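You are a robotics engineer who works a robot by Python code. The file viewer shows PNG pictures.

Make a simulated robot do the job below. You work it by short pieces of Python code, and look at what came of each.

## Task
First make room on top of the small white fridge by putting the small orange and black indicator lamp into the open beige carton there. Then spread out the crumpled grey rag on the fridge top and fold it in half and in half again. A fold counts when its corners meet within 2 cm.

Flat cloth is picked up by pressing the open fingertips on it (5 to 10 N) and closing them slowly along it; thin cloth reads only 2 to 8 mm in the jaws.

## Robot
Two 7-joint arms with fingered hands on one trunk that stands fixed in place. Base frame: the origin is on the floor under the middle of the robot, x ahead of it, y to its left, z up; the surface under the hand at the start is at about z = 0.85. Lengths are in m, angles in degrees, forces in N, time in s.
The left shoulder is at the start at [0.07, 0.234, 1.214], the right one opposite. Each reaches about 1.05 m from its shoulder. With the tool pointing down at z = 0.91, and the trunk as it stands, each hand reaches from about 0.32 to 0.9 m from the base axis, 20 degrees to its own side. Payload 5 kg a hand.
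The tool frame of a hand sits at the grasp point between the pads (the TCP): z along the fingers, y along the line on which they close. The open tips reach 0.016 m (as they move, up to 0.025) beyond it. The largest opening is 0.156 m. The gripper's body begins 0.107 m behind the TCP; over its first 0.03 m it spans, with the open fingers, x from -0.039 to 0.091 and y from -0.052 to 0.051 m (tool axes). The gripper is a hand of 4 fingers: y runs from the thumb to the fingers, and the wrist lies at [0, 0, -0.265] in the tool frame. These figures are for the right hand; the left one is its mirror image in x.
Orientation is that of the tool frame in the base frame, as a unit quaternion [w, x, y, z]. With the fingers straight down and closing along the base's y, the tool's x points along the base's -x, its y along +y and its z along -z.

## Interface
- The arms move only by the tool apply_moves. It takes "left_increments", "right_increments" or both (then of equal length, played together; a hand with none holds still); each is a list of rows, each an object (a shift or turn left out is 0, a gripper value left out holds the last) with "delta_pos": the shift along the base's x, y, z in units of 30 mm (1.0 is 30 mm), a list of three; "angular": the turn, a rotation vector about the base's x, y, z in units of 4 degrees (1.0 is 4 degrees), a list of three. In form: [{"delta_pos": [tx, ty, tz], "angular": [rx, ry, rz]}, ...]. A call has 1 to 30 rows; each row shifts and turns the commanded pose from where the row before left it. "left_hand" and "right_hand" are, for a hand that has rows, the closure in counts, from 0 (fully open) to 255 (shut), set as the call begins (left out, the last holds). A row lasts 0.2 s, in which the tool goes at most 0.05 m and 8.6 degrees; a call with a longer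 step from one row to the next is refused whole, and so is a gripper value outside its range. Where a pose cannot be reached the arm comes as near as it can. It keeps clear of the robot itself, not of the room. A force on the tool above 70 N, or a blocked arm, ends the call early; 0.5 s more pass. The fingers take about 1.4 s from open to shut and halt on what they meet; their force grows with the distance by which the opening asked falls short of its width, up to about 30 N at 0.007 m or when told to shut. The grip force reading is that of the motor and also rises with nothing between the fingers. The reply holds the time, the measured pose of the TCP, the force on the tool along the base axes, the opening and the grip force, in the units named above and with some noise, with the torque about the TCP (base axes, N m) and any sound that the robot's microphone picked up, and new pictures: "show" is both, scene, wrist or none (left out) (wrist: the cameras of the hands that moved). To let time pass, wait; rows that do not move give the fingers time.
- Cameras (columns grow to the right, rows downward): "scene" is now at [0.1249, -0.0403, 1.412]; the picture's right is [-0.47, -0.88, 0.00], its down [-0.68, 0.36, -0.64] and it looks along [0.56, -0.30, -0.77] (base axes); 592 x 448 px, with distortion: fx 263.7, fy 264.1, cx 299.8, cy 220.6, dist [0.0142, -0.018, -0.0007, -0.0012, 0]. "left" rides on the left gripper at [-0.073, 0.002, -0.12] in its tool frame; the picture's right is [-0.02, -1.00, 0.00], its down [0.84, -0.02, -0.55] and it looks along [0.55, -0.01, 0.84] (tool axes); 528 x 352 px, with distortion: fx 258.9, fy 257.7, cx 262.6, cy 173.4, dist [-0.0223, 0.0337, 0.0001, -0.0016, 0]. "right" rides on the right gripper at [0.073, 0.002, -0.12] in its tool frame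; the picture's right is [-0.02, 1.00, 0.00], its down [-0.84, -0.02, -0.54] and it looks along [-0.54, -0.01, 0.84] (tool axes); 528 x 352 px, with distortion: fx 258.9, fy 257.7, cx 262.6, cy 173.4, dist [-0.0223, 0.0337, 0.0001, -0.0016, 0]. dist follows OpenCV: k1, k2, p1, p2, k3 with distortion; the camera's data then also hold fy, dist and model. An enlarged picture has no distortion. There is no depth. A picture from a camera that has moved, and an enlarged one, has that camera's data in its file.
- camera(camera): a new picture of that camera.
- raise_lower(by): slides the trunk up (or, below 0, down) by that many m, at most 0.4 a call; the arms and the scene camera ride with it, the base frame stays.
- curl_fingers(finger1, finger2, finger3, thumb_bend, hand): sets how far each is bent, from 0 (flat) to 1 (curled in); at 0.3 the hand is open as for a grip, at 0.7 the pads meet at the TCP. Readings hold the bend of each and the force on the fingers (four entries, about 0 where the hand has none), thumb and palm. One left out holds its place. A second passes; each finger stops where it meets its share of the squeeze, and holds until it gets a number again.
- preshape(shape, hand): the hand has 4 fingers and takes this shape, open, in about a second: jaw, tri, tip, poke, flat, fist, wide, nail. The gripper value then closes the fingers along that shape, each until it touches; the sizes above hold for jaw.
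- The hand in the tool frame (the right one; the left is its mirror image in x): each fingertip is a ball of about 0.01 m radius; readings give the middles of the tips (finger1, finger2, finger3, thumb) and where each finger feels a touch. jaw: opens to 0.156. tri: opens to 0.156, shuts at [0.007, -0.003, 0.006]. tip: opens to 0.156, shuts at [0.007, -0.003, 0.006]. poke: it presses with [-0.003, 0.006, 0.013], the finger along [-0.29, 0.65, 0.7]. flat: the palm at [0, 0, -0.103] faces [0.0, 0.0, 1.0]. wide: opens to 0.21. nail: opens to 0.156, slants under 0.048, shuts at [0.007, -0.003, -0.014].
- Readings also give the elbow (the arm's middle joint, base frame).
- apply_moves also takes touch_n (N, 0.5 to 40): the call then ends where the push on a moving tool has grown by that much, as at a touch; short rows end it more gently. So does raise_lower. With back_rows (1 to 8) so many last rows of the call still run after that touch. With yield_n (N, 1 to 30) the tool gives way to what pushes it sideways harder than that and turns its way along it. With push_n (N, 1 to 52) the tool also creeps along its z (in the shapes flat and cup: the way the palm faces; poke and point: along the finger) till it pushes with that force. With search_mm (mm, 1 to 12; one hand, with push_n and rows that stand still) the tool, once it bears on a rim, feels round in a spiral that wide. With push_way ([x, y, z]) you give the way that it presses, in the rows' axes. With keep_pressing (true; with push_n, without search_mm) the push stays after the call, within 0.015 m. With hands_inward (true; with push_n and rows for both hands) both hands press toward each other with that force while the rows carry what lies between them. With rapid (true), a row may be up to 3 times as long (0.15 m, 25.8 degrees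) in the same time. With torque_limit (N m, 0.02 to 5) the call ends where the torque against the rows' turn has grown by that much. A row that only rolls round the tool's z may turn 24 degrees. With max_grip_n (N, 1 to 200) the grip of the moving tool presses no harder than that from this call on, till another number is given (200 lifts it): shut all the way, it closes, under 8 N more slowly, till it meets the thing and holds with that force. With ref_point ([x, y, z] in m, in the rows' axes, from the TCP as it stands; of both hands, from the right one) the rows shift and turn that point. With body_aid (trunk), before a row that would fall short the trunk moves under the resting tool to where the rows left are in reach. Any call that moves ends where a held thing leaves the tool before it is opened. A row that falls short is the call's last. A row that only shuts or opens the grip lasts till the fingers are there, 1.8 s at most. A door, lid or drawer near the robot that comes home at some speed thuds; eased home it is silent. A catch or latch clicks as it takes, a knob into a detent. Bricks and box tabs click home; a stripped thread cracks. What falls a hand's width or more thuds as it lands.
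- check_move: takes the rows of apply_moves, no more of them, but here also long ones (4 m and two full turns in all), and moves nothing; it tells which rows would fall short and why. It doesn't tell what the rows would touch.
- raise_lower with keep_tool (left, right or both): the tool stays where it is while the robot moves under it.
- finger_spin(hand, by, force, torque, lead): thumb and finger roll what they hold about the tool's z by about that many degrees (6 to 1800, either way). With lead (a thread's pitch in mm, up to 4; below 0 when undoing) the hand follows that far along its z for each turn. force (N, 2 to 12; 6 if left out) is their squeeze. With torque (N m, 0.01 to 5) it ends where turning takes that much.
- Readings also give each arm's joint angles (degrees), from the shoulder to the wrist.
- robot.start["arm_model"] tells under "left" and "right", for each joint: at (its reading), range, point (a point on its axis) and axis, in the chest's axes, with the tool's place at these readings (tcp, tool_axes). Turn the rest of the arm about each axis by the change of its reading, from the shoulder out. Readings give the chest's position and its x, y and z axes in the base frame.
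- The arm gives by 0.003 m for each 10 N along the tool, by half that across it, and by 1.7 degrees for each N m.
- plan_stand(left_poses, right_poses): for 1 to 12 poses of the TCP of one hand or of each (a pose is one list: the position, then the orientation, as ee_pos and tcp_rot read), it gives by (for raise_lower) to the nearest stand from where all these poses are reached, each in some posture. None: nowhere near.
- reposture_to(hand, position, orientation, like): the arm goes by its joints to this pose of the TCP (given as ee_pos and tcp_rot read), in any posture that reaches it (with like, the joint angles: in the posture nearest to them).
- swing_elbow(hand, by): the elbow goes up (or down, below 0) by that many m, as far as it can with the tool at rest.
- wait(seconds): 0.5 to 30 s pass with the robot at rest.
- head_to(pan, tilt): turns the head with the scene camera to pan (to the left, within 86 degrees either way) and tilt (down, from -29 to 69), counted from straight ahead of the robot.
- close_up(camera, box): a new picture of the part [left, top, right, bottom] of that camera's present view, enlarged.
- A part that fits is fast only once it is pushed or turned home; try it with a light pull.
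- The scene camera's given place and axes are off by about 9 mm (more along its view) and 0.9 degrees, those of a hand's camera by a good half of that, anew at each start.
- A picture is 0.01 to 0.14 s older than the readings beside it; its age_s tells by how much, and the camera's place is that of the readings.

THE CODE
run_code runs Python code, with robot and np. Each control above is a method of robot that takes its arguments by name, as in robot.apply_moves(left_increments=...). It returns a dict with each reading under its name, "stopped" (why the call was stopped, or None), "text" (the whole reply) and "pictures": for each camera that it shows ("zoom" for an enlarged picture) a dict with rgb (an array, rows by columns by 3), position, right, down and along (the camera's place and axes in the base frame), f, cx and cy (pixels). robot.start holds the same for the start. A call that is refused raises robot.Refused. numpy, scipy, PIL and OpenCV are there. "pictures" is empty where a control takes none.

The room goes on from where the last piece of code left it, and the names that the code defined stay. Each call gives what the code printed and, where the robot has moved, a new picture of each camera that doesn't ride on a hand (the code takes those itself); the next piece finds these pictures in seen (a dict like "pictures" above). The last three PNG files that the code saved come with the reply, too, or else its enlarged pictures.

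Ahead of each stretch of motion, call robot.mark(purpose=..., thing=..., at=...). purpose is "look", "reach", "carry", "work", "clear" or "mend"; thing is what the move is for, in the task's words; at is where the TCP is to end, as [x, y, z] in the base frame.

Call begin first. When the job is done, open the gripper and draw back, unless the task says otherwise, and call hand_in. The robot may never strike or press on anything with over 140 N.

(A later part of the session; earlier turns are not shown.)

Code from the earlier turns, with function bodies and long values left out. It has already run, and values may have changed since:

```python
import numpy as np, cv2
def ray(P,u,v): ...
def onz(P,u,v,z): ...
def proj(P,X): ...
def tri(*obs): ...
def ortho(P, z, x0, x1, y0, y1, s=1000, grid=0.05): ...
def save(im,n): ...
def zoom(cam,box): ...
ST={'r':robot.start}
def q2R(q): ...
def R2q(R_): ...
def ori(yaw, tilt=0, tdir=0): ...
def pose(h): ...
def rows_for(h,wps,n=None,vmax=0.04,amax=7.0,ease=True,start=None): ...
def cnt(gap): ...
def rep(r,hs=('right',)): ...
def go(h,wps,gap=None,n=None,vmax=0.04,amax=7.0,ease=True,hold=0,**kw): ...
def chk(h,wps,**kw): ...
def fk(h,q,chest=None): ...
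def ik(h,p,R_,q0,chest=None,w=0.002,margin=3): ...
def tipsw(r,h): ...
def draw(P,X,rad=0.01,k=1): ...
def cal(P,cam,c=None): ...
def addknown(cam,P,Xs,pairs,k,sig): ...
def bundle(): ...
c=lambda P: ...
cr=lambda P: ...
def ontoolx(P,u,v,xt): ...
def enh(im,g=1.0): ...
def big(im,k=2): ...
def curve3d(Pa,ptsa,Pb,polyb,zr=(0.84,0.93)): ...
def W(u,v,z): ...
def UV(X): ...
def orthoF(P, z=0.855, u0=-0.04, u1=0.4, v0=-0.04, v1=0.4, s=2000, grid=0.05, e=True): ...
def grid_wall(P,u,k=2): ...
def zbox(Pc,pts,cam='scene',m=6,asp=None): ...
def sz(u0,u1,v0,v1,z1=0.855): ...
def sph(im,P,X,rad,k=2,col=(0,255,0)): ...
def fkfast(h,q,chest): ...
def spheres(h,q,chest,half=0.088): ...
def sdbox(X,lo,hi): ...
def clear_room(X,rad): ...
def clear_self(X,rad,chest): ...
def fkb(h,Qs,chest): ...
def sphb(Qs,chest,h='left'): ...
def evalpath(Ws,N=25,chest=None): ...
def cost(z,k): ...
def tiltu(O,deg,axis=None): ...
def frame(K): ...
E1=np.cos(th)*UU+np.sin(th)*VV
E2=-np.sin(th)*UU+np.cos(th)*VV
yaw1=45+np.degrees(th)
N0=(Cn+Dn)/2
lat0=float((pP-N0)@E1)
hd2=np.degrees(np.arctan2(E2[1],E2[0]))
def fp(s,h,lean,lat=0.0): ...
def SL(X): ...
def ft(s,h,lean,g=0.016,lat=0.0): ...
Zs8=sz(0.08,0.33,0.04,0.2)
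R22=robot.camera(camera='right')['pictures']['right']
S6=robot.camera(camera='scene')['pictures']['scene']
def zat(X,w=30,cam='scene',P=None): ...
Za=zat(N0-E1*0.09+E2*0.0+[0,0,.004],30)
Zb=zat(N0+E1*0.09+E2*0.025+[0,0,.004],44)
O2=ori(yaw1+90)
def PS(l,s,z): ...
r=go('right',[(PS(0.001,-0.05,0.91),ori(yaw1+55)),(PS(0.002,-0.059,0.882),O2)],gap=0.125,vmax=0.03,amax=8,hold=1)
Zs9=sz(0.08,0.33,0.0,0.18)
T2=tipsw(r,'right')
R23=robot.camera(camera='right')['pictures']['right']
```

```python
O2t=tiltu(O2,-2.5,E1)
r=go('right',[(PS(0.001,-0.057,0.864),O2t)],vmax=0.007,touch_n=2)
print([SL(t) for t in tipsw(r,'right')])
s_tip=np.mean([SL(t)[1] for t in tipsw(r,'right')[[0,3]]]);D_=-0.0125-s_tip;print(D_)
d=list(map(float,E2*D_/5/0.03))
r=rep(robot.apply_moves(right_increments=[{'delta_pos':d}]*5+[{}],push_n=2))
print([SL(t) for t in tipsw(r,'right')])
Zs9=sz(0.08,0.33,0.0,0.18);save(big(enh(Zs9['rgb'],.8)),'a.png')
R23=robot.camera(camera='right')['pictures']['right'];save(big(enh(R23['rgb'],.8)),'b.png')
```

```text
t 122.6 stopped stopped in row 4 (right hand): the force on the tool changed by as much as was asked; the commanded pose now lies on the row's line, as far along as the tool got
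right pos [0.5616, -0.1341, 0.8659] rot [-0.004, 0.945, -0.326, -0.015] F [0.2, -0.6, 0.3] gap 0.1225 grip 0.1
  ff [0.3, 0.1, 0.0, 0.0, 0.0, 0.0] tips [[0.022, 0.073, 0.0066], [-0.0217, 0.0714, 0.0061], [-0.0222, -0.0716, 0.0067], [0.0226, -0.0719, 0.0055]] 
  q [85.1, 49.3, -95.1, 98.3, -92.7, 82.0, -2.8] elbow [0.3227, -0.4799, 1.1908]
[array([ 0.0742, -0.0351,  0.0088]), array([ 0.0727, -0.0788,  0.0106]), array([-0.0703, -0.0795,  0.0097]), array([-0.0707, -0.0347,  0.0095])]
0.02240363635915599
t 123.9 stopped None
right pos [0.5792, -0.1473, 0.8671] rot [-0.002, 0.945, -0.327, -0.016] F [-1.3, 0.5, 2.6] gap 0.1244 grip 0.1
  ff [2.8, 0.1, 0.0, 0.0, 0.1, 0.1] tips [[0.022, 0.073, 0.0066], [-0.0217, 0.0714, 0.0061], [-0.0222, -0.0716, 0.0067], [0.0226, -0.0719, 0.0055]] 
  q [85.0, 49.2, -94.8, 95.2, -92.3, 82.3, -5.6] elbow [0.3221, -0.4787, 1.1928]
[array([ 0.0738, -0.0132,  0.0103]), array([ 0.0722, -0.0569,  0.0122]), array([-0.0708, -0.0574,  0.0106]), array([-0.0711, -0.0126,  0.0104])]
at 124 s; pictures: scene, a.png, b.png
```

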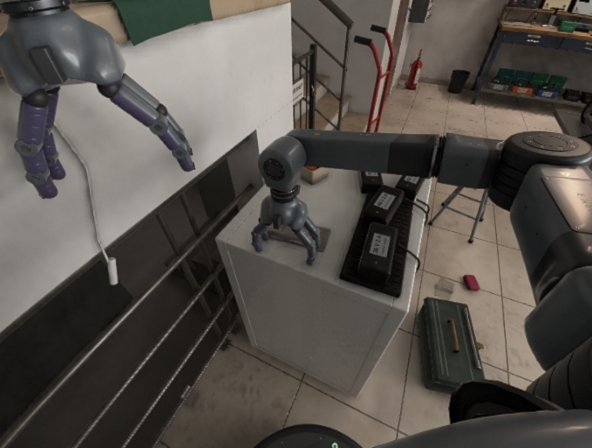

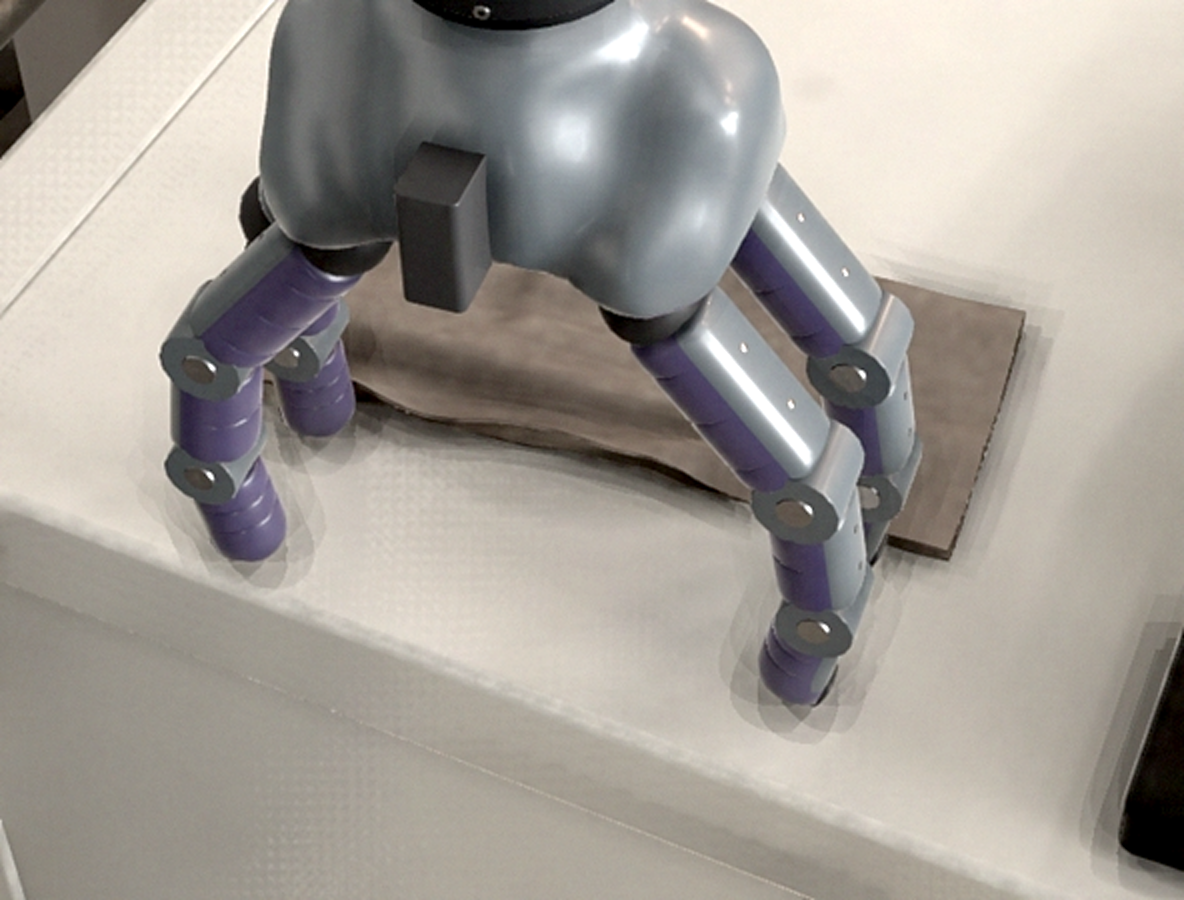

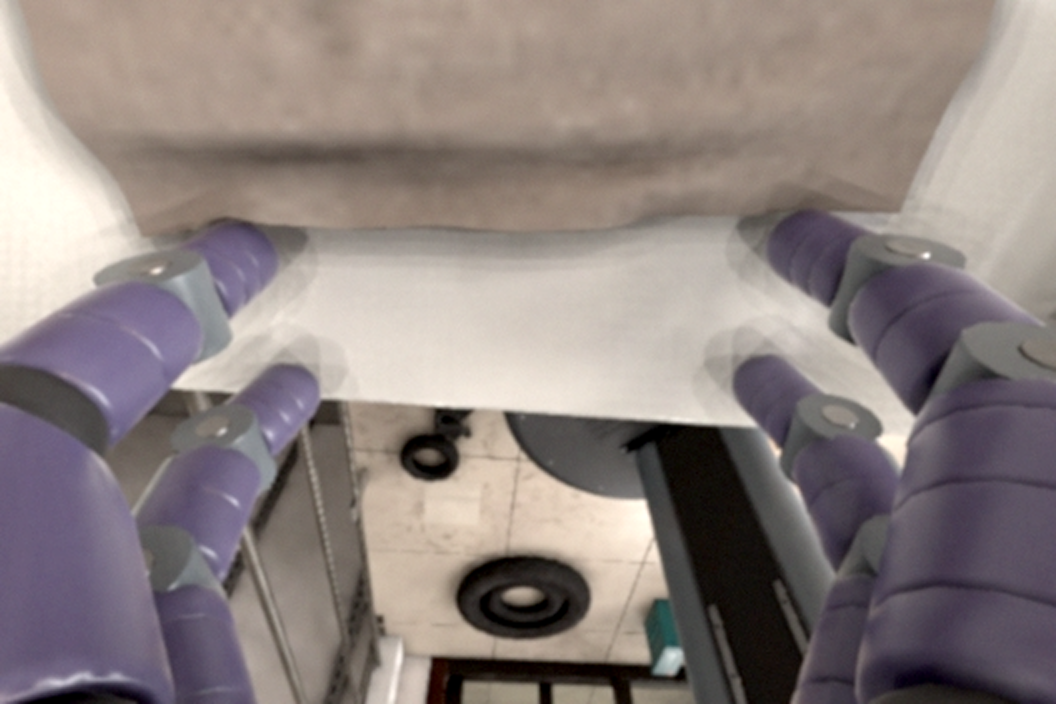

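```python
p0,Q0=pose('right')
robot.mark(purpose='reach',thing='grey rag',at=list(map(float,PS(0.077,0.033,0.868))))
r=go('right',[(p0+[0,0,0.03]-E2*0.004,O2)],vmax=0.02,ease=False)
r=go('right',[(PS(0.05,0.01,0.93),O2),(PS(0.077,0.033,0.915),O2)],gap=0.032,vmax=0.016,hold=3)
r24=r
Zs9=sz(0.08,0.33,0.03,0.18);save(big(enh(Zs9['rgb'],.8)),'a.png')
R24=robot.camera(camera='right')['pictures']['right']
T2=tipsw(r,'right');T2[:,2]=0.854
save(draw(cr({**R24,'rgb':enh(R24['rgb'],.8)}),T2,rad=0.004,k=2),'b.png')
Za=zat(N0-E1*0.085+E2*0.025+[0,0,.004],44);save(big(enh(Za['rgb'],.8)),'c.png')
```

```text
t 124.9 stopped None
right pos [0.5745, -0.1447, 0.8968] rot [-0.004, 0.944, -0.329, 0.0] F [0.5, -0.6, 0.0] gap 0.1245 grip 0.0
  ff [0.0, 0.0, 0.0, 0.0, 0.0, 0.0] tips [[0.022, 0.073, 0.0066], [-0.0217, 0.0714, 0.0061], [-0.0222, -0.0716, 0.0067], [0.0226, -0.0719, 0.0055]] 
  q [87.0, 50.3, -93.4, 98.1, -92.4, 84.2, -3.7] elbow [0.3196, -0.483, 1.2039]
t 127.4 stopped None
right pos [0.5858, -0.25, 0.9154] rot [-0.002, 0.945, -0.328, -0.002] F [-0.8, -0.1, 1.0] gap 0.0301 grip 0.1
  ff [0.0, 0.0, 0.0, 0.0, 0.1, 0.1] tips [[0.0216, 0.0254, 0.0064], [-0.0217, 0.0244, 0.008], [-0.0218, -0.0242, 0.0058], [0.022, -0.026, 0.0066]] 
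  q [87.5, 61.6, -91.6, 97.6, -91.5, 86.4, -15.6] elbow [0.2655, -0.5284, 1.2063]
at 127 s; pictures: scene, a.png, b.png, c.png
```

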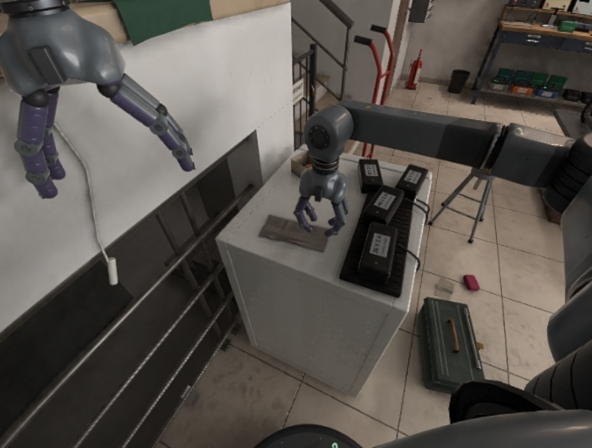

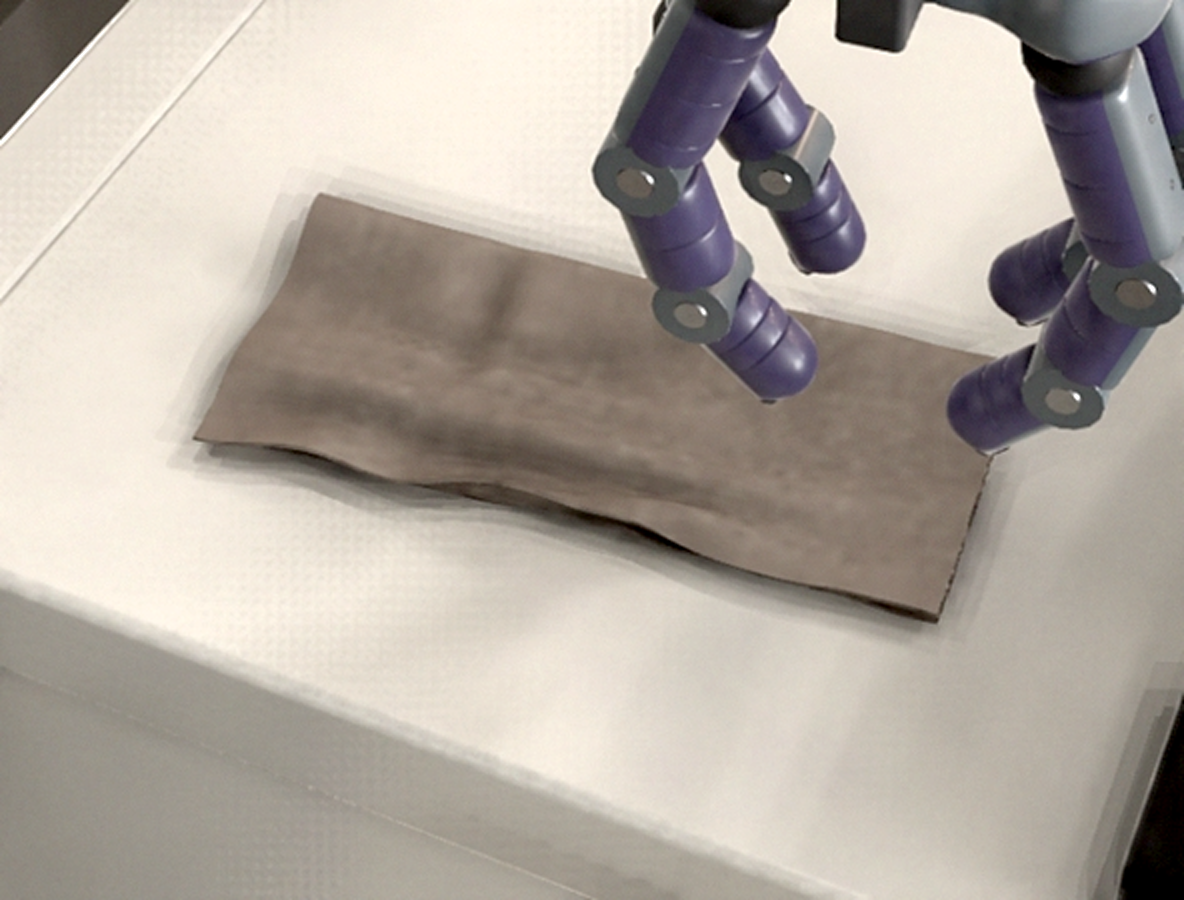

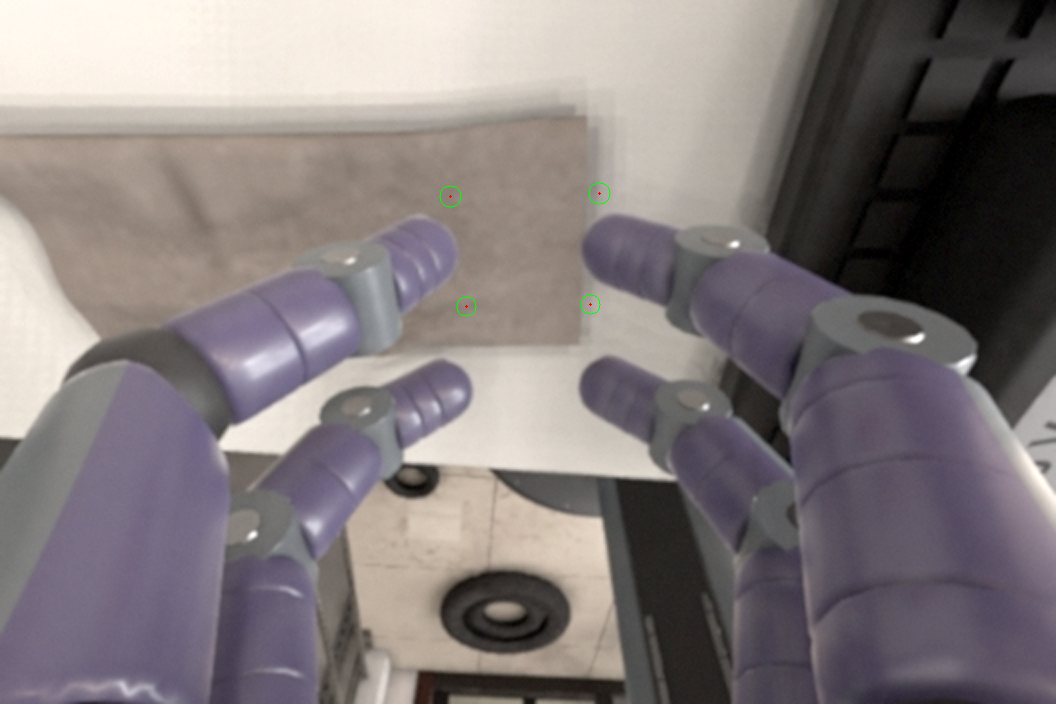

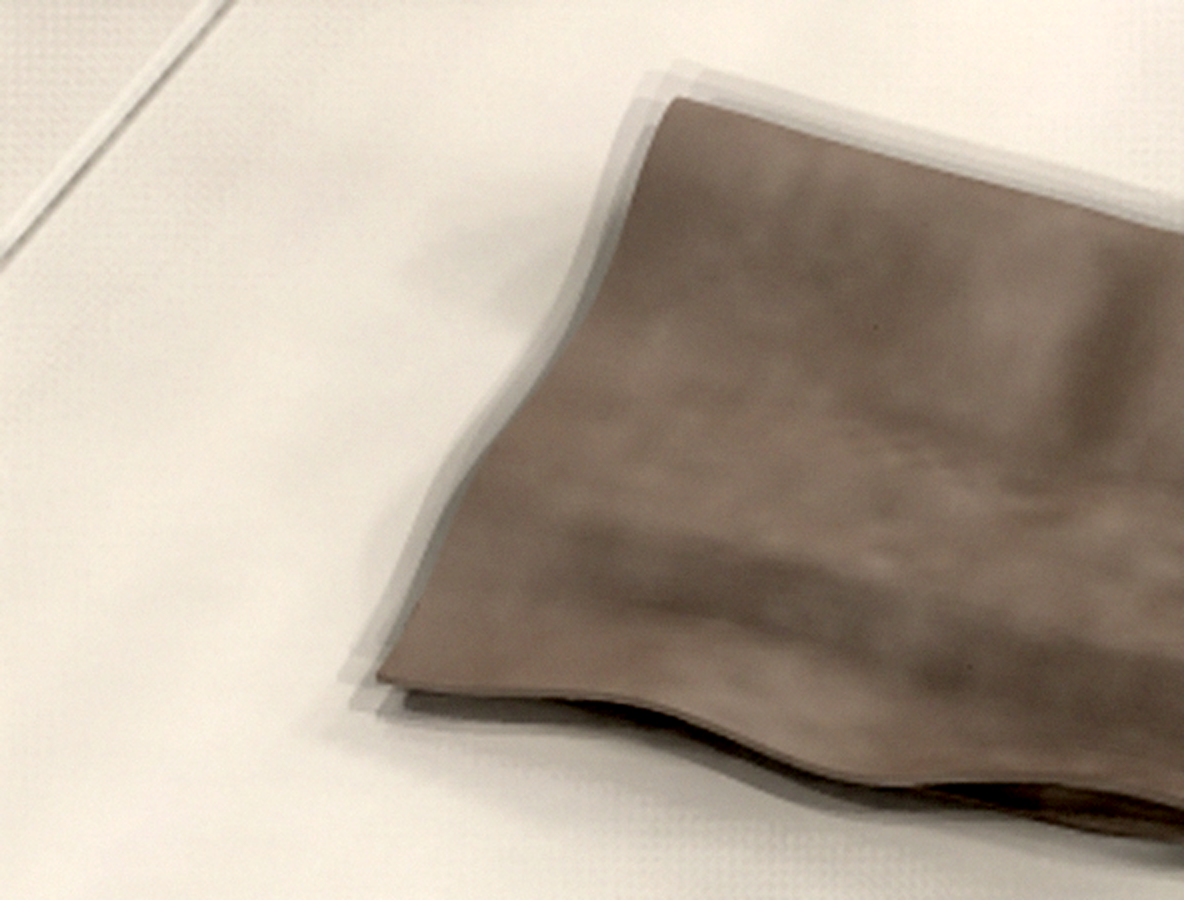

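```python
print('B',SL(onz(c(Za),377/2,677/2,0.856)),'C?',SL(onz(c(Za),418/2,605/2,0.853)),'foldL',SL(onz(c(Za),676/2,98/2,0.857)))
print('A/D',SL(onz(c(Zs9),938/2,620/2,0.854)),SL(onz(cr(R24),580/2,344/2,0.855)),'foldR',SL(onz(cr(R24),586/2,116/2,0.855)))
robot.mark(purpose='work',thing='grey rag',at=list(map(float,PS(0.077,0.034,0.868))))
r=go('right',[(PS(0.0765,0.034,0.880),O2)],vmax=0.014)
r=go('right',[(PS(0.0765,0.034,0.864),O2)],vmax=0.007,touch_n=2.5)
print([SL(t) for t in tipsw(r,'right')])
r=rep(robot.apply_moves(right_increments=[{}]*2,push_n=7))
r=rep(robot.apply_moves(right_increments=[{}]*7,push_n=7,right_hand=255,max_grip_n=7.5))
Zr5=zoom('right',[170,30,360,230]);save(big(enh(Zr5['rgb'],.8)),'a.png')
Zs10=sz(0.08,0.33,0.03,0.18);save(big(enh(Zs10['rgb'],.8)),'b.png')
```

```text
B [-0.0955 -0.0128  0.006 ] C? [-0.0971  0.0007  0.003 ] foldL [-0.0996  0.0808  0.007 ]
A/D [ 0.1001 -0.0101  0.004 ] [ 0.0984 -0.0065  0.005 ] foldR [0.0975 0.0803 0.005 ]
t 128.8 stopped None
right pos [0.5878, -0.2491, 0.8775] rot [0.003, 0.946, -0.325, -0.001] F [0.7, 0.0, 0.0] gap 0.0305 grip 0.1
  ff [0.0, 0.0, 0.0, 0.0, 0.1, 0.1] tips [[0.0219, 0.0265, 0.0063], [-0.0217, 0.0244, 0.008], [-0.0218, -0.0242, 0.0058], [0.022, -0.026, 0.0066]] 
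  q [84.6, 60.4, -93.0, 96.2, -93.6, 83.0, -16.1] elbow [0.2709, -0.5227, 1.1986]
t 130.2 stopped stopped in row 4 (right hand): the force on the tool changed by as much as was asked; the commanded pose now lies on the row's line, as far along as the tool got
right pos [0.5866, -0.2489, 0.8679] rot [0.0, 0.946, -0.324, 0.001] F [-0.8, 0.2, -0.1] gap 0.0312 grip 0.0
  ff [0.0, 0.0, 0.0, 0.0, 0.1, 0.0] tips [[0.0219, 0.0265, 0.0063], [-0.0223, 0.0254, 0.0062], [-0.0218, -0.0242, 0.0058], [0.022, -0.026, 0.0066]] 
  q [83.7, 60.6, -93.1, 96.4, -94.2, 81.8, -16.0] elbow [0.2691, -0.5262, 1.1968]
[array([0.1024, 0.0557, 0.0116]), array([0.1016, 0.0115, 0.0116]), array([0.052 , 0.0117, 0.0121]), array([0.0499, 0.0554, 0.0114])]
t 130.8 stopped None
right pos [0.5874, -0.2491, 0.8687] rot [-0.001, 0.946, -0.324, 0.002] F [-1.2, -0.2, 6.3] gap 0.0313 grip 0.1
  ff [0.0, 0.0, 0.0, 0.0, 0.1, 0.0] tips [[0.0219, 0.0265, 0.0063], [-0.0223, 0.0254, 0.0062], [-0.0218, -0.0242, 0.0058], [0.0222, -0.0245, 0.0063]] 
  q [83.6, 60.6, -93.1, 96.3, -94.2, 81.5, -16.0] elbow [0.2691, -0.5262, 1.1968]
t 132.7 stopped None
right pos [0.5879, -0.2478, 0.8687] rot [0.0, 0.946, -0.323, 0.002] F [0.2, 0.3, 7.5] gap 0.0 grip 7.1
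  ff [0.1, 0.0, 0.0, 0.0, 0.0, 0.0] tips [[0.0221, 0.0111, 0.0076], [-0.0218, 0.0105, 0.0074], [-0.022, -0.0097, 0.006], [0.0224, -0.0081, 0.0079]] 
  q [83.6, 60.6, -93.0, 96.3, -94.2, 81.6, -16.1] elbow [0.2726, -0.522, 1.1974]
at 133 s; pictures: scene, a.png, b.png
```

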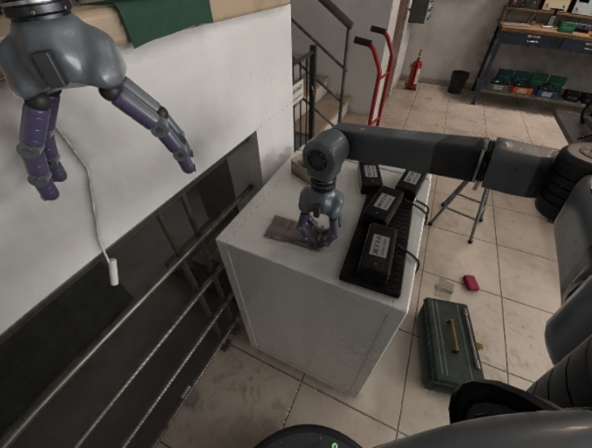

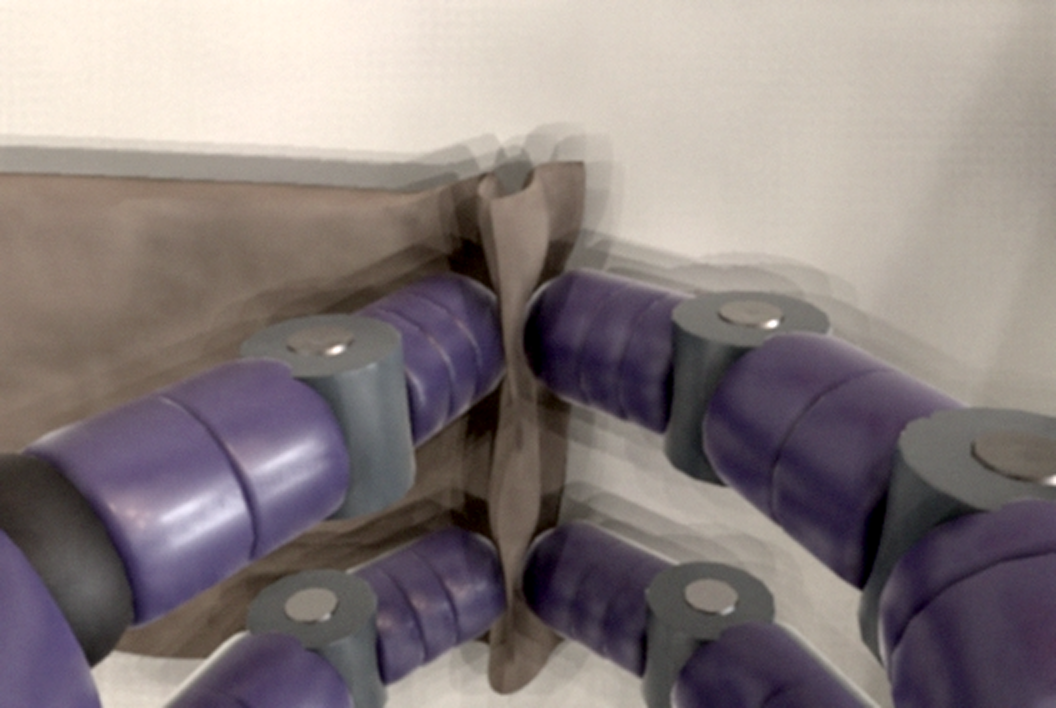

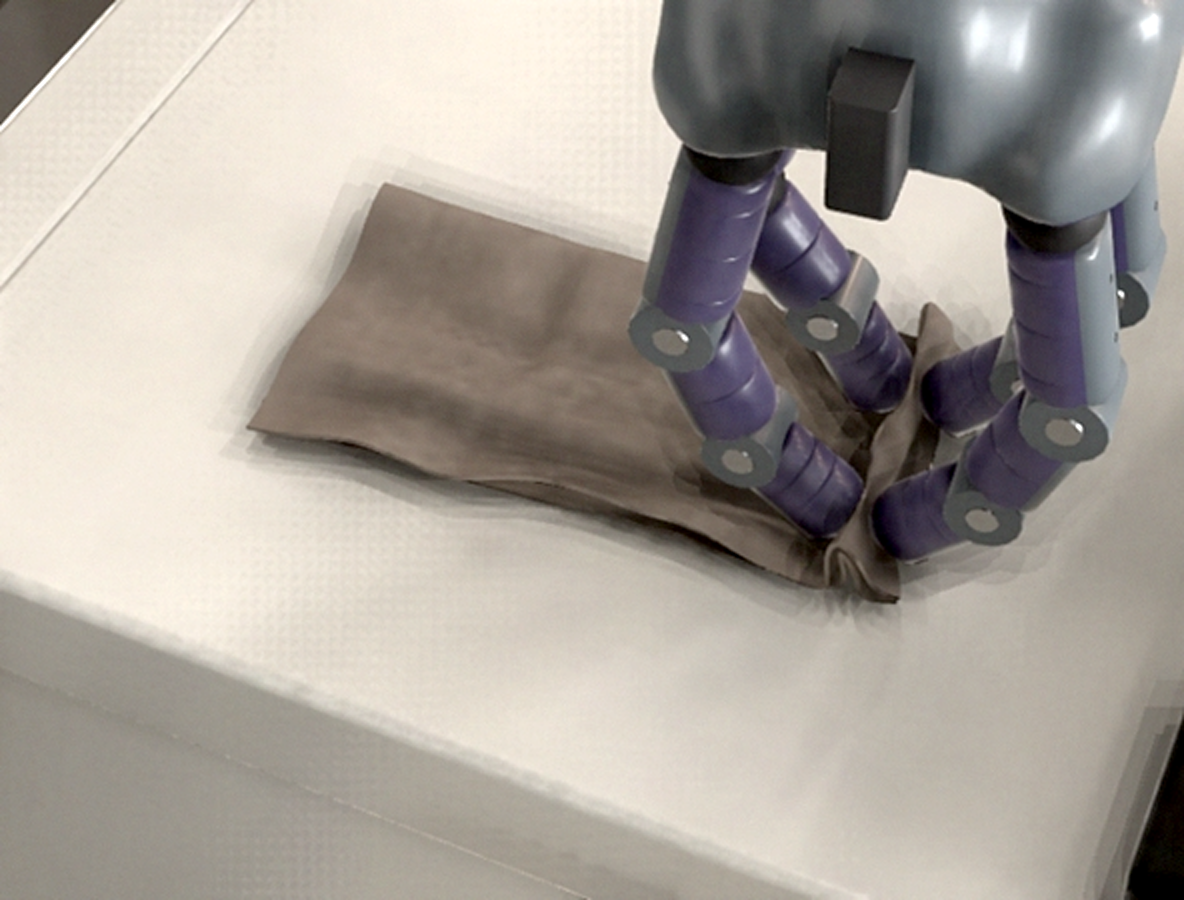

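```python
Bl=SL(onz(c(Zs10),247/2,428/2,0.856));Fl=SL(onz(c(Zs10),385/2,183/2,0.857));print(Bl,Fl)
lL=(Bl[0]+Fl[0])/2;pP2,_=pose('right');sP=SL(pP2)[1];print(lL,SL(pP2))
hd1=np.degrees(np.arctan2(E1[1],E1[0]))
def gp(d,h,lean,ds=0.0):
    O=ori(yaw1+90,lean,hd1);return (N0+E1*(lL+d)+E2*(sP+ds)+[0,0,h]-O.apply([0,0,0.007]),O)
wps=[gp(0.151,0.032,0),gp(0.130,0.053,5),gp(0.100,0.063,12),gp(0.073,0.055,19),gp(0.055,0.040,23)]
t=chk('right',wps+[gp(0.042,0.024,25)])
if 'short' not in t['text']:
    robot.mark(purpose='work',thing='grey rag',at=list(map(float,gp(0.042,0.024,25)[0])))
    r=go('right',wps,vmax=0.012,amax=3,hold=1,max_grip_n=20,right_hand=255)
    R25=robot.camera(camera='right')['pictures']['right'];save(big(enh(R25['rgb'],.8)),'a.png')
    Zs10=sz(0.08,0.28,0.03,0.18);save(big(enh(Zs10['rgb'],.8)),'b.png')
```

```text
[-0.0826 -0.0062  0.006 ] [-0.0826  0.0878  0.007 ]
-0.082567059150121 [0.0744 0.0339 0.0187]
6 every row is in reach
right fingertips at the last pose, as now bent (base frame): [[0.669, -0.181, 0.874], [0.635, -0.152, 0.874], [0.647, -0.137, 0.866], [0.68, -0.166, 0.866]]
t 135.8 stopped None
right pos [0.651, -0.1671, 0.8919] rot [0.189, 0.924, -0.325, -0.061] F [-0.4, -0.4, -0.1] gap 0.0 grip 19.1
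  ff [0.0, 0.0, 0.1, 0.1, 0.0, 0.1] tips [[0.0221, 0.0111, 0.0076], [-0.0219, 0.0094, 0.0073], [-0.0213, -0.0098, 0.0068], [0.0214, -0.0087, 0.0069]] 
  q [87.3, 26.5, -96.6, 63.0, -95.0, 104.1, -15.1] elbow [0.3966, -0.3582, 1.2015]
at 136 s; pictures: scene, a.png, b.png
```

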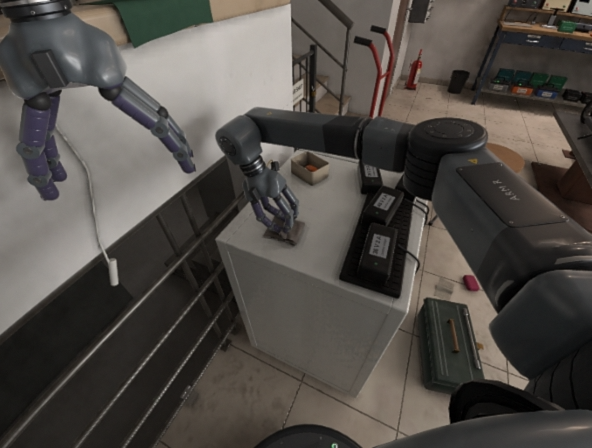

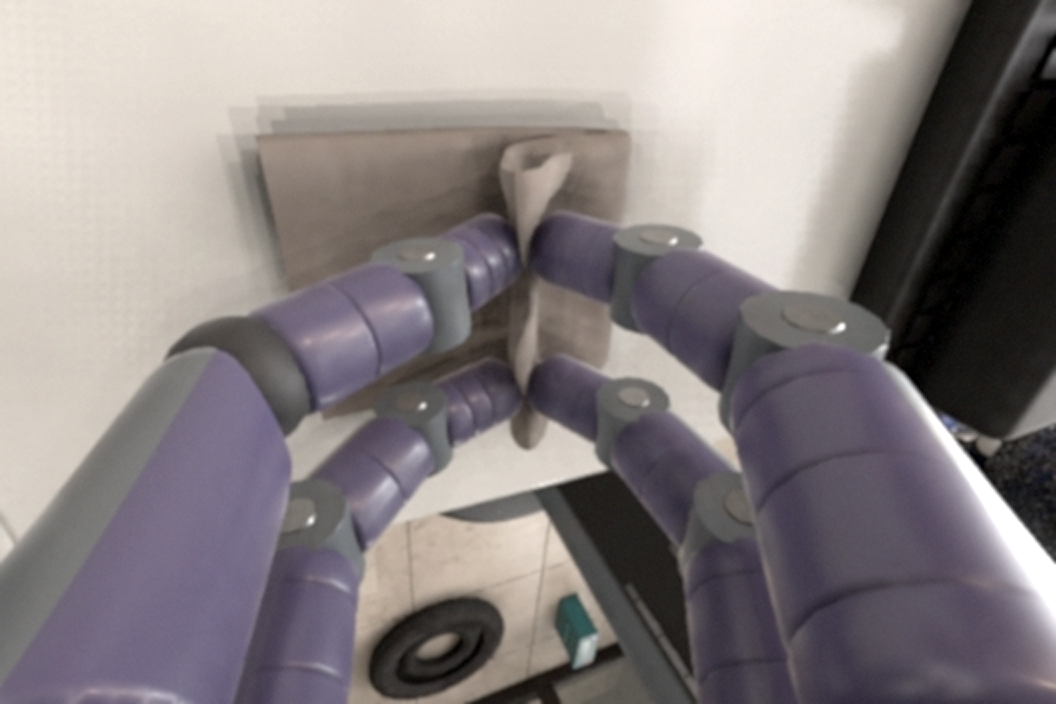

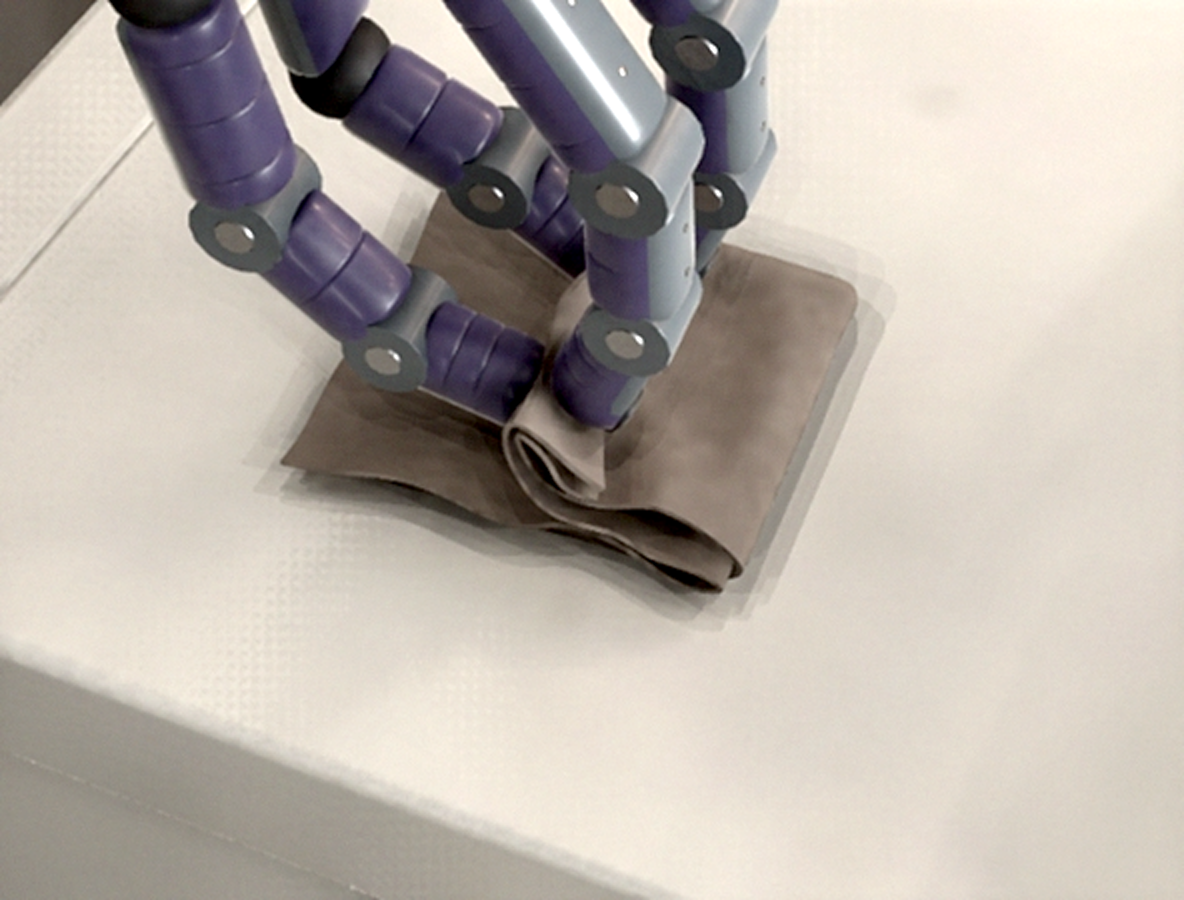

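```python
r25=ST['r']
for n,a,b in [('B',(281,463),(322,417)),('foldL',(444,190),(257,137)),('far fold2',(856,298),(629,134)),('near fold2',(742,568),(604,366))]:
    X,e=tri((c(Zs10),a[0]/2,a[1]/2),(cr(R25),b[0]/2,b[1]/2));print(n,SL(X),e,SL(onz(c(Zs10),a[0]/2,a[1]/2,0.858)),SL(onz(cr(R25),b[0]/2,b[1]/2,0.858)))
p_,Q_=pose('right');print('pinch',SL(p_+Q_.apply([0,0,0.007])))
for n,(u,v,z) in dict(top_far=(570,152,0.882),apex_far=(520,150,0.885)).items(): print(n,SL(onz(cr(R25),u/2,v/2,z)))
```

```text
B [-0.0857 -0.0032  0.0024] [0.0002, 0.0002] [-0.0833 -0.0077  0.008 ] [-0.085  0.001  0.008]
foldL [-0.0814  0.0843  0.006 ] [0.0013, 0.0013] [-0.0818  0.0821  0.008 ] [-0.08    0.0851  0.008 ]
far fold2 [0.0205 0.0759 0.0106] [0.0007, 0.0007] [0.0194 0.0777 0.008 ] [0.0229 0.0757 0.008 ]
near fold2 [ 0.0193 -0.008   0.01  ] [0.0018, 0.0018] [ 0.0202 -0.0053  0.008 ] [ 0.0189 -0.0104  0.008 ]
pinch [-0.0253  0.0337  0.0355]
top_far [-0.0099  0.0783  0.032 ]
apex_far [-0.0245  0.0809  0.035 ]
at 136 s; pictures: none, as the robot has not moved
```

```python
yaw2=yaw1+90-2.8
def gp(d,h,lean,ds=0.006):
    O=ori(yaw2,lean,hd1-2.8);return (N0+E1*(lL+d)+E2*(sP+ds)+[0,0,h]-O.apply([0,0,0.007]),O)
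r=go('right',[gp(0.046,0.030,25,0.004),gp(0.039,0.024,26)],vmax=0.007,amax=3,hold=2)
R26=robot.camera(camera='right')['pictures']['right'];save(big(enh(R26['rgb'],.8)),'a.png')
Zs11=sz(0.08,0.28,0.03,0.18);save(big(enh(Zs11['rgb'],.8)),'b.png')
p_,Q_=pose('right');print('pinch',SL(p_+Q_.apply([0,0,0.007])))
```

```text
t 137.8 stopped None
right pos [0.6679, -0.1559, 0.8808] rot [0.211, 0.913, -0.34, -0.082] F [0.1, 0.4, 0.1] gap 0.0 grip 19.5
  ff [0.0, 0.0, 0.1, 0.0, 0.1, 0.0] tips [[0.0221, 0.0111, 0.0076], [-0.0219, 0.0094, 0.0073], [-0.0213, -0.0098, 0.0068], [0.0214, -0.0087, 0.0069]] 
  q [86.0, 19.3, -97.4, 51.3, -94.9, 106.1, -17.4] elbow [0.411, -0.3196, 1.1913]
pinch [-0.0442  0.0398  0.0245]
at 138 s; pictures: scene, a.png, b.png
```

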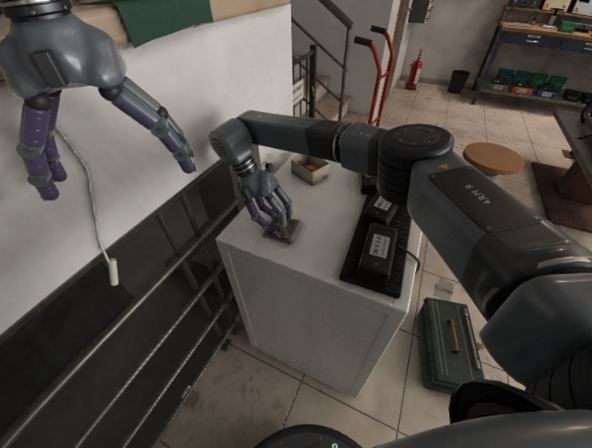

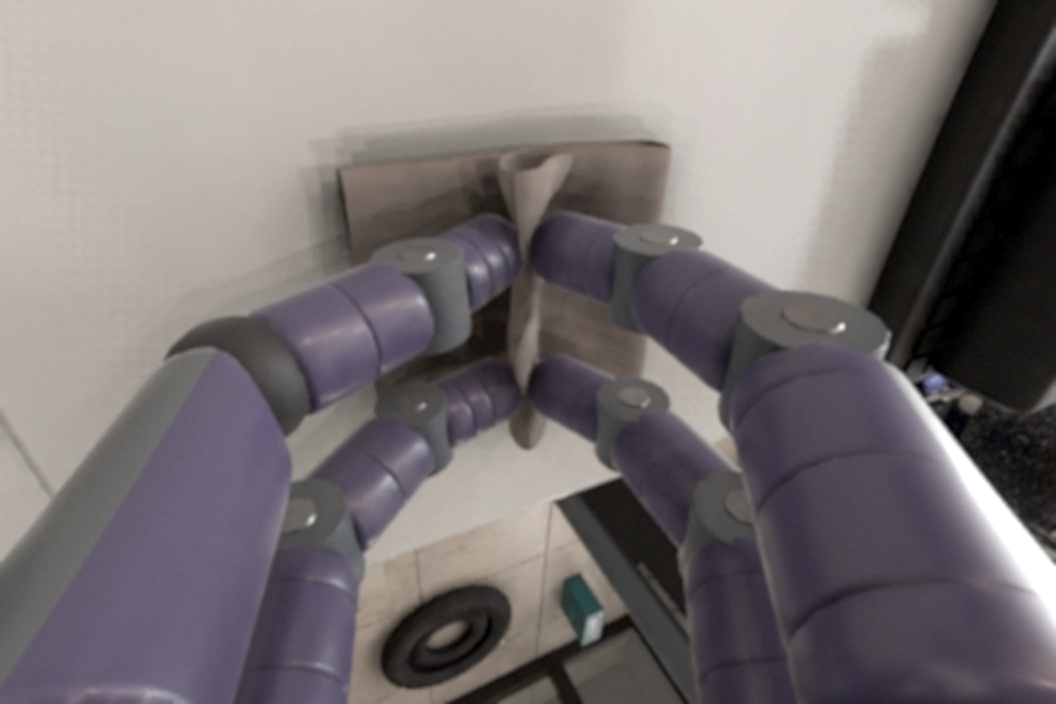

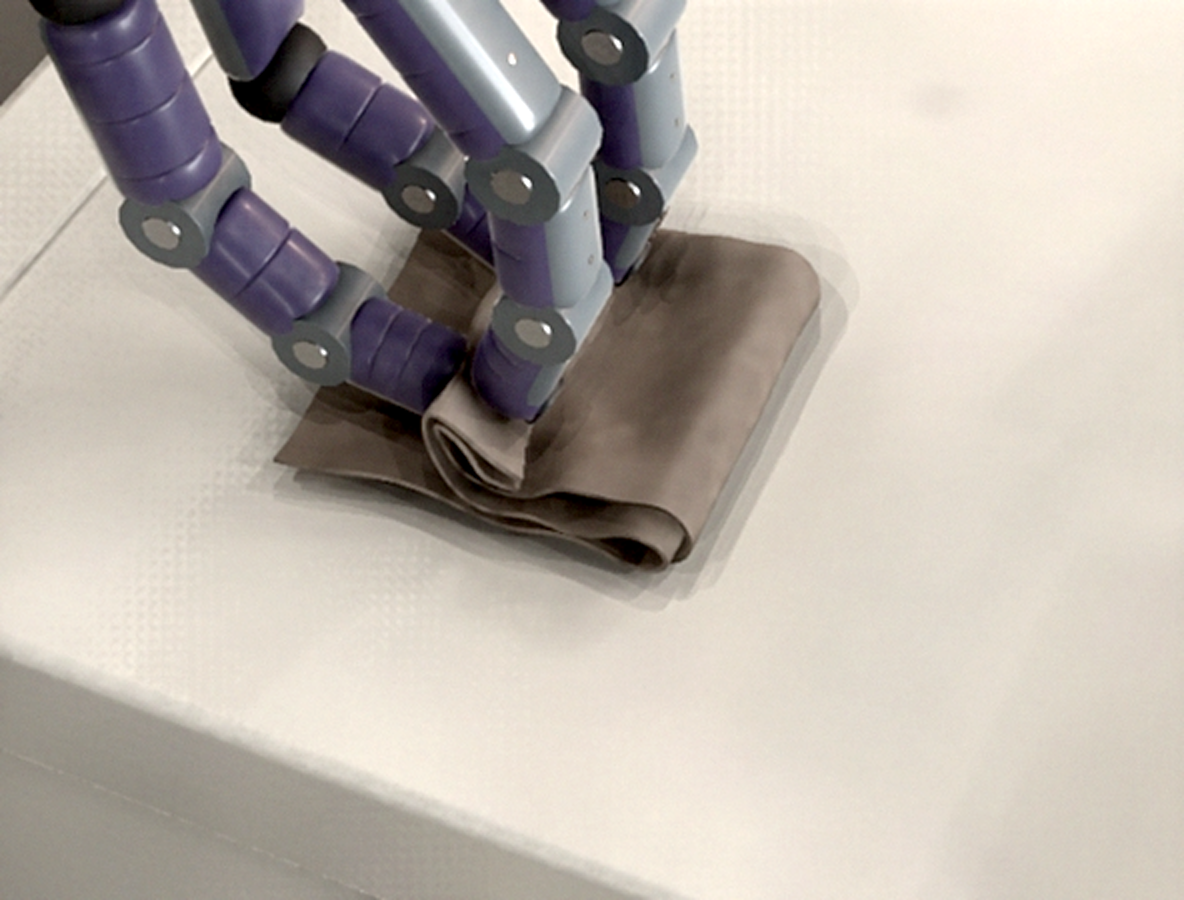

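```python
for n,a,b in [('far fold2',(819,292),(670,150)),('near fold2',(692,545),(641,380))]:
    X,e=tri((c(Zs11),a[0]/2,a[1]/2),(cr(R26),b[0]/2,b[1]/2));print(n,SL(X),e,SL(onz(c(Zs11),a[0]/2,a[1]/2,0.86)),SL(onz(cr(R26),b[0]/2,b[1]/2,0.86)))
print('B',SL(onz(c(Zs11),274/2,461/2,0.854)),'foldL',SL(onz(cr(R26),338/2,170/2,0.856)))
# length of the carried part along its near edge, from the fold to the corner, in the plane s = const
def ons(P,u,v,s):
    o,d=ray(P,u,v);t=(s-(o-N0)@E2)/(d@E2);return SL(o+d*t)
edge=[(692,545),(688,522),(668,505),(620,496),(560,490),(520,492),(485,480),(455,455),(440,432),(436,422),(447,420),(470,442),(500,468),(524,482)]
Ee=np.array([ons(c(Zs11),u/2,v/2,-0.004) for u,v in edge]);print(Ee.round(4),np.linalg.norm(np.diff(Ee,axis=0),axis=1).sum())
```

```text
far fold2 [0.0125 0.0745 0.0118] [0.0011, 0.0011] [0.0113 0.0751 0.01  ] [0.0152 0.0745 0.01  ]
near fold2 [ 0.0089 -0.0082  0.014 ] [0.0012, 0.0012] [ 0.0087 -0.0041  0.01  ] [ 0.0111 -0.0126  0.01  ]
B [-0.087  -0.0044  0.004 ] foldL [-0.0804  0.0847  0.006 ]
[[ 0.0086 -0.004   0.0098]
 [ 0.0079 -0.004   0.0169]
 [ 0.0036 -0.004   0.0207]
 [-0.007  -0.004   0.0198]
 [-0.0205 -0.004   0.0171]
 [-0.0297 -0.004   0.0133]
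 [-0.0375 -0.004   0.0144]
 [-0.0439 -0.004   0.02  ]
 [-0.0469 -0.004   0.0262]
 [-0.0475 -0.004   0.0291]
 [-0.045  -0.004   0.0305]
 [-0.0402 -0.004   0.0254]
 [-0.0338 -0.004   0.0194]
 [-0.0286 -0.004   0.0168]] 0.09797466567327748
at 138 s; pictures: none, as the robot has not moved
```

```python
def gt(d,h,lean,g=0.016,ds=0.006):
    O=ori(yaw2,lean,hd1-2.8);return (N0+E1*(lL+d)+E2*(sP+ds)+[0,0,h]-O.apply([0,(g/2+0.01),0.006]),O)
robot.mark(purpose='work',thing='grey rag',at=list(map(float,gt(-0.005,0.09,0)[0])))
r=go('right',[gt(0.055,0.036,22),gt(0.056,0.028,9),gt(0.046,0.0245,0),gt(0.012,0.0235,0),gt(0.000,0.040,0),gt(-0.002,0.10,0)],gap=0.016,vmax=0.012,amax=7,ease=False,hold=1,max_grip_n=200)
R27=robot.camera(camera='right')['pictures']['right'];save(big(enh(R27['rgb'],.8)),'a.png')
Zs12=sz(0.08,0.28,0.03,0.18);save(big(enh(Zs12['rgb'],.8)),'b.png')
```

```text
t 141.6 stopped None
right pos [0.7025, -0.1138, 0.9569] rot [0.001, 0.938, -0.347, 0.0] F [-0.4, -1.1, -1.0] gap 0.0169 grip 0.0
  ff [0.0, 0.0, 0.1, 0.0, 0.0, 0.1] tips [[0.0221, 0.0171, 0.0057], [-0.022, 0.0178, 0.0063], [-0.0226, -0.0179, 0.0059], [0.0222, -0.0181, 0.0051]] 
  q [88.5, 32.3, -87.3, 68.8, -91.8, 91.4, -12.8] elbow [0.3852, -0.3947, 1.212]
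at 142 s; pictures: scene, a.png, b.png
```

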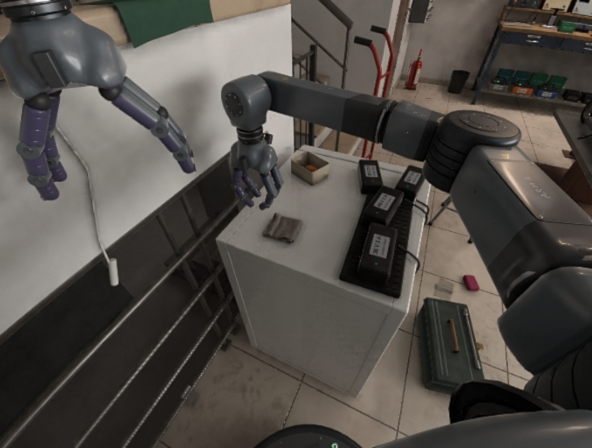

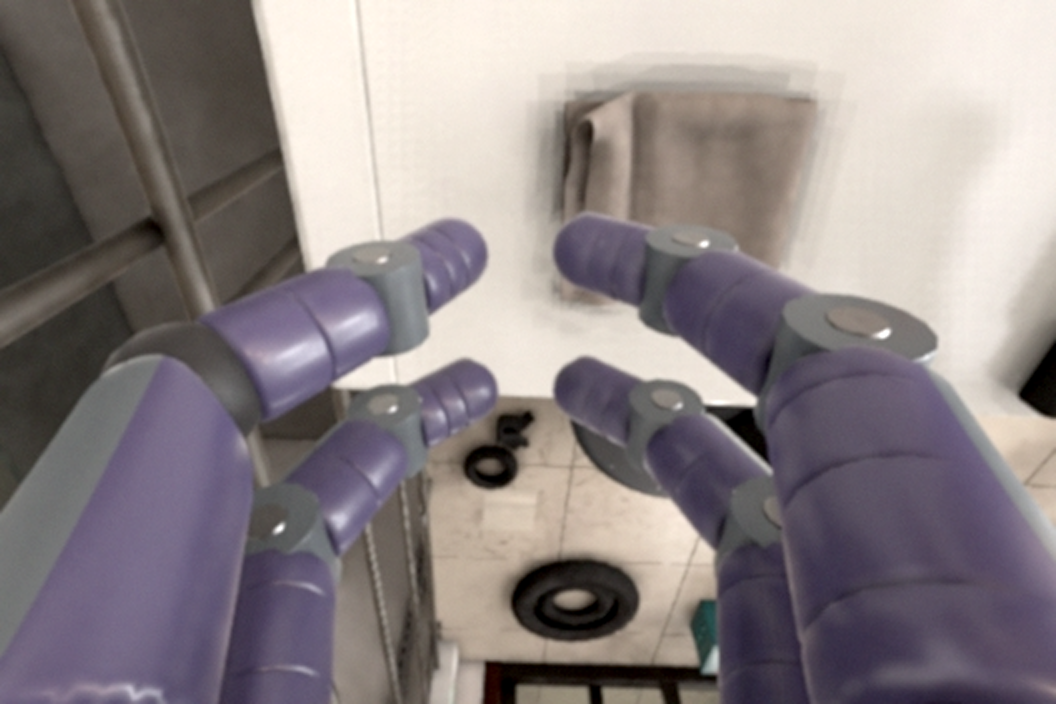

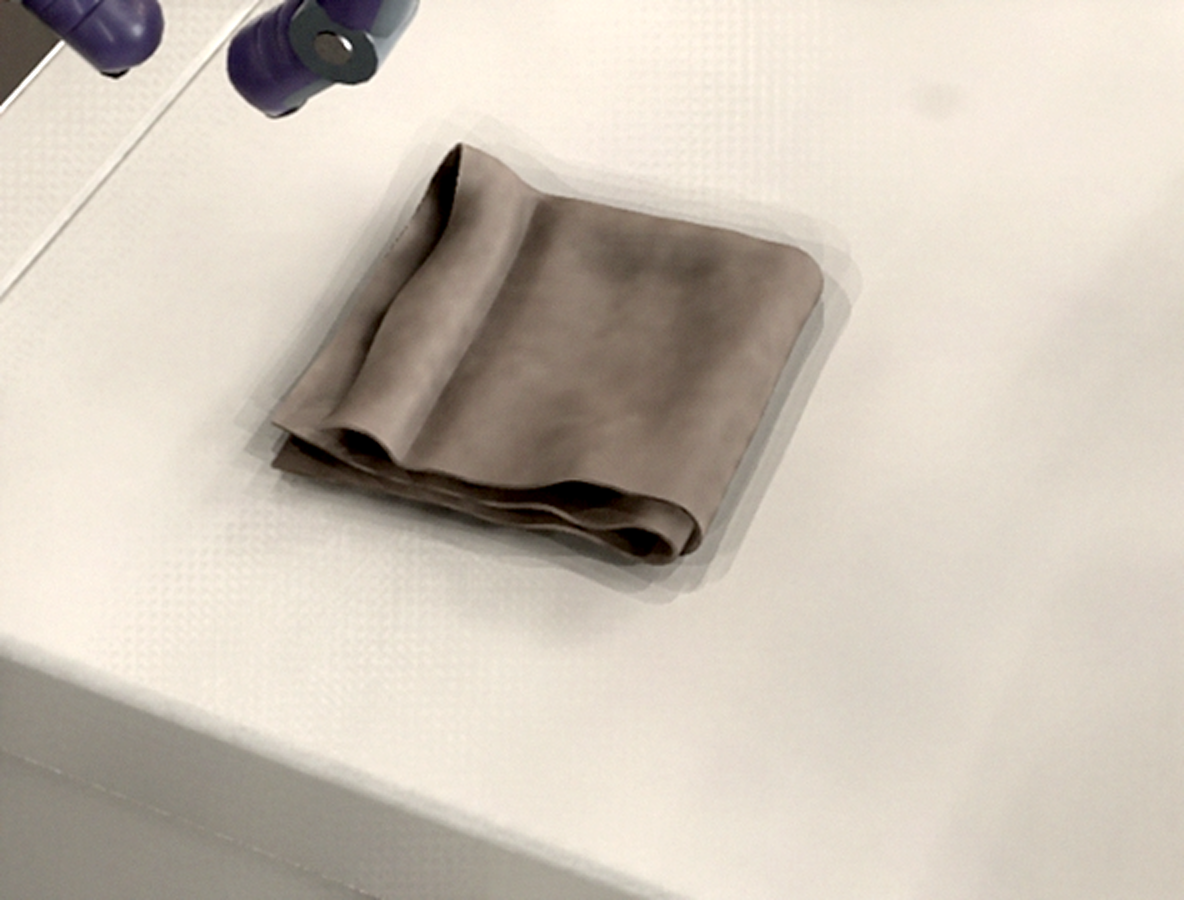

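```python
r27=ST['r']
S6=robot.camera(camera='scene')['pictures']['scene']
Zc1=zat(N0-E1*0.07+E2*0.005+[0,0,.01],24);save(big(enh(Zc1['rgb'],.6)),'a.png')
Zc2=zoom('right',[255,30,435,165]);save(big(enh(Zc2['rgb'],.8)),'b.png')
Zc3=zoom('right',[262,110,342,170]);save(big(enh(Zc3['rgb'],.8)),'c.png')
```

```text
at 142 s; pictures: a.png, b.png, c.png
```

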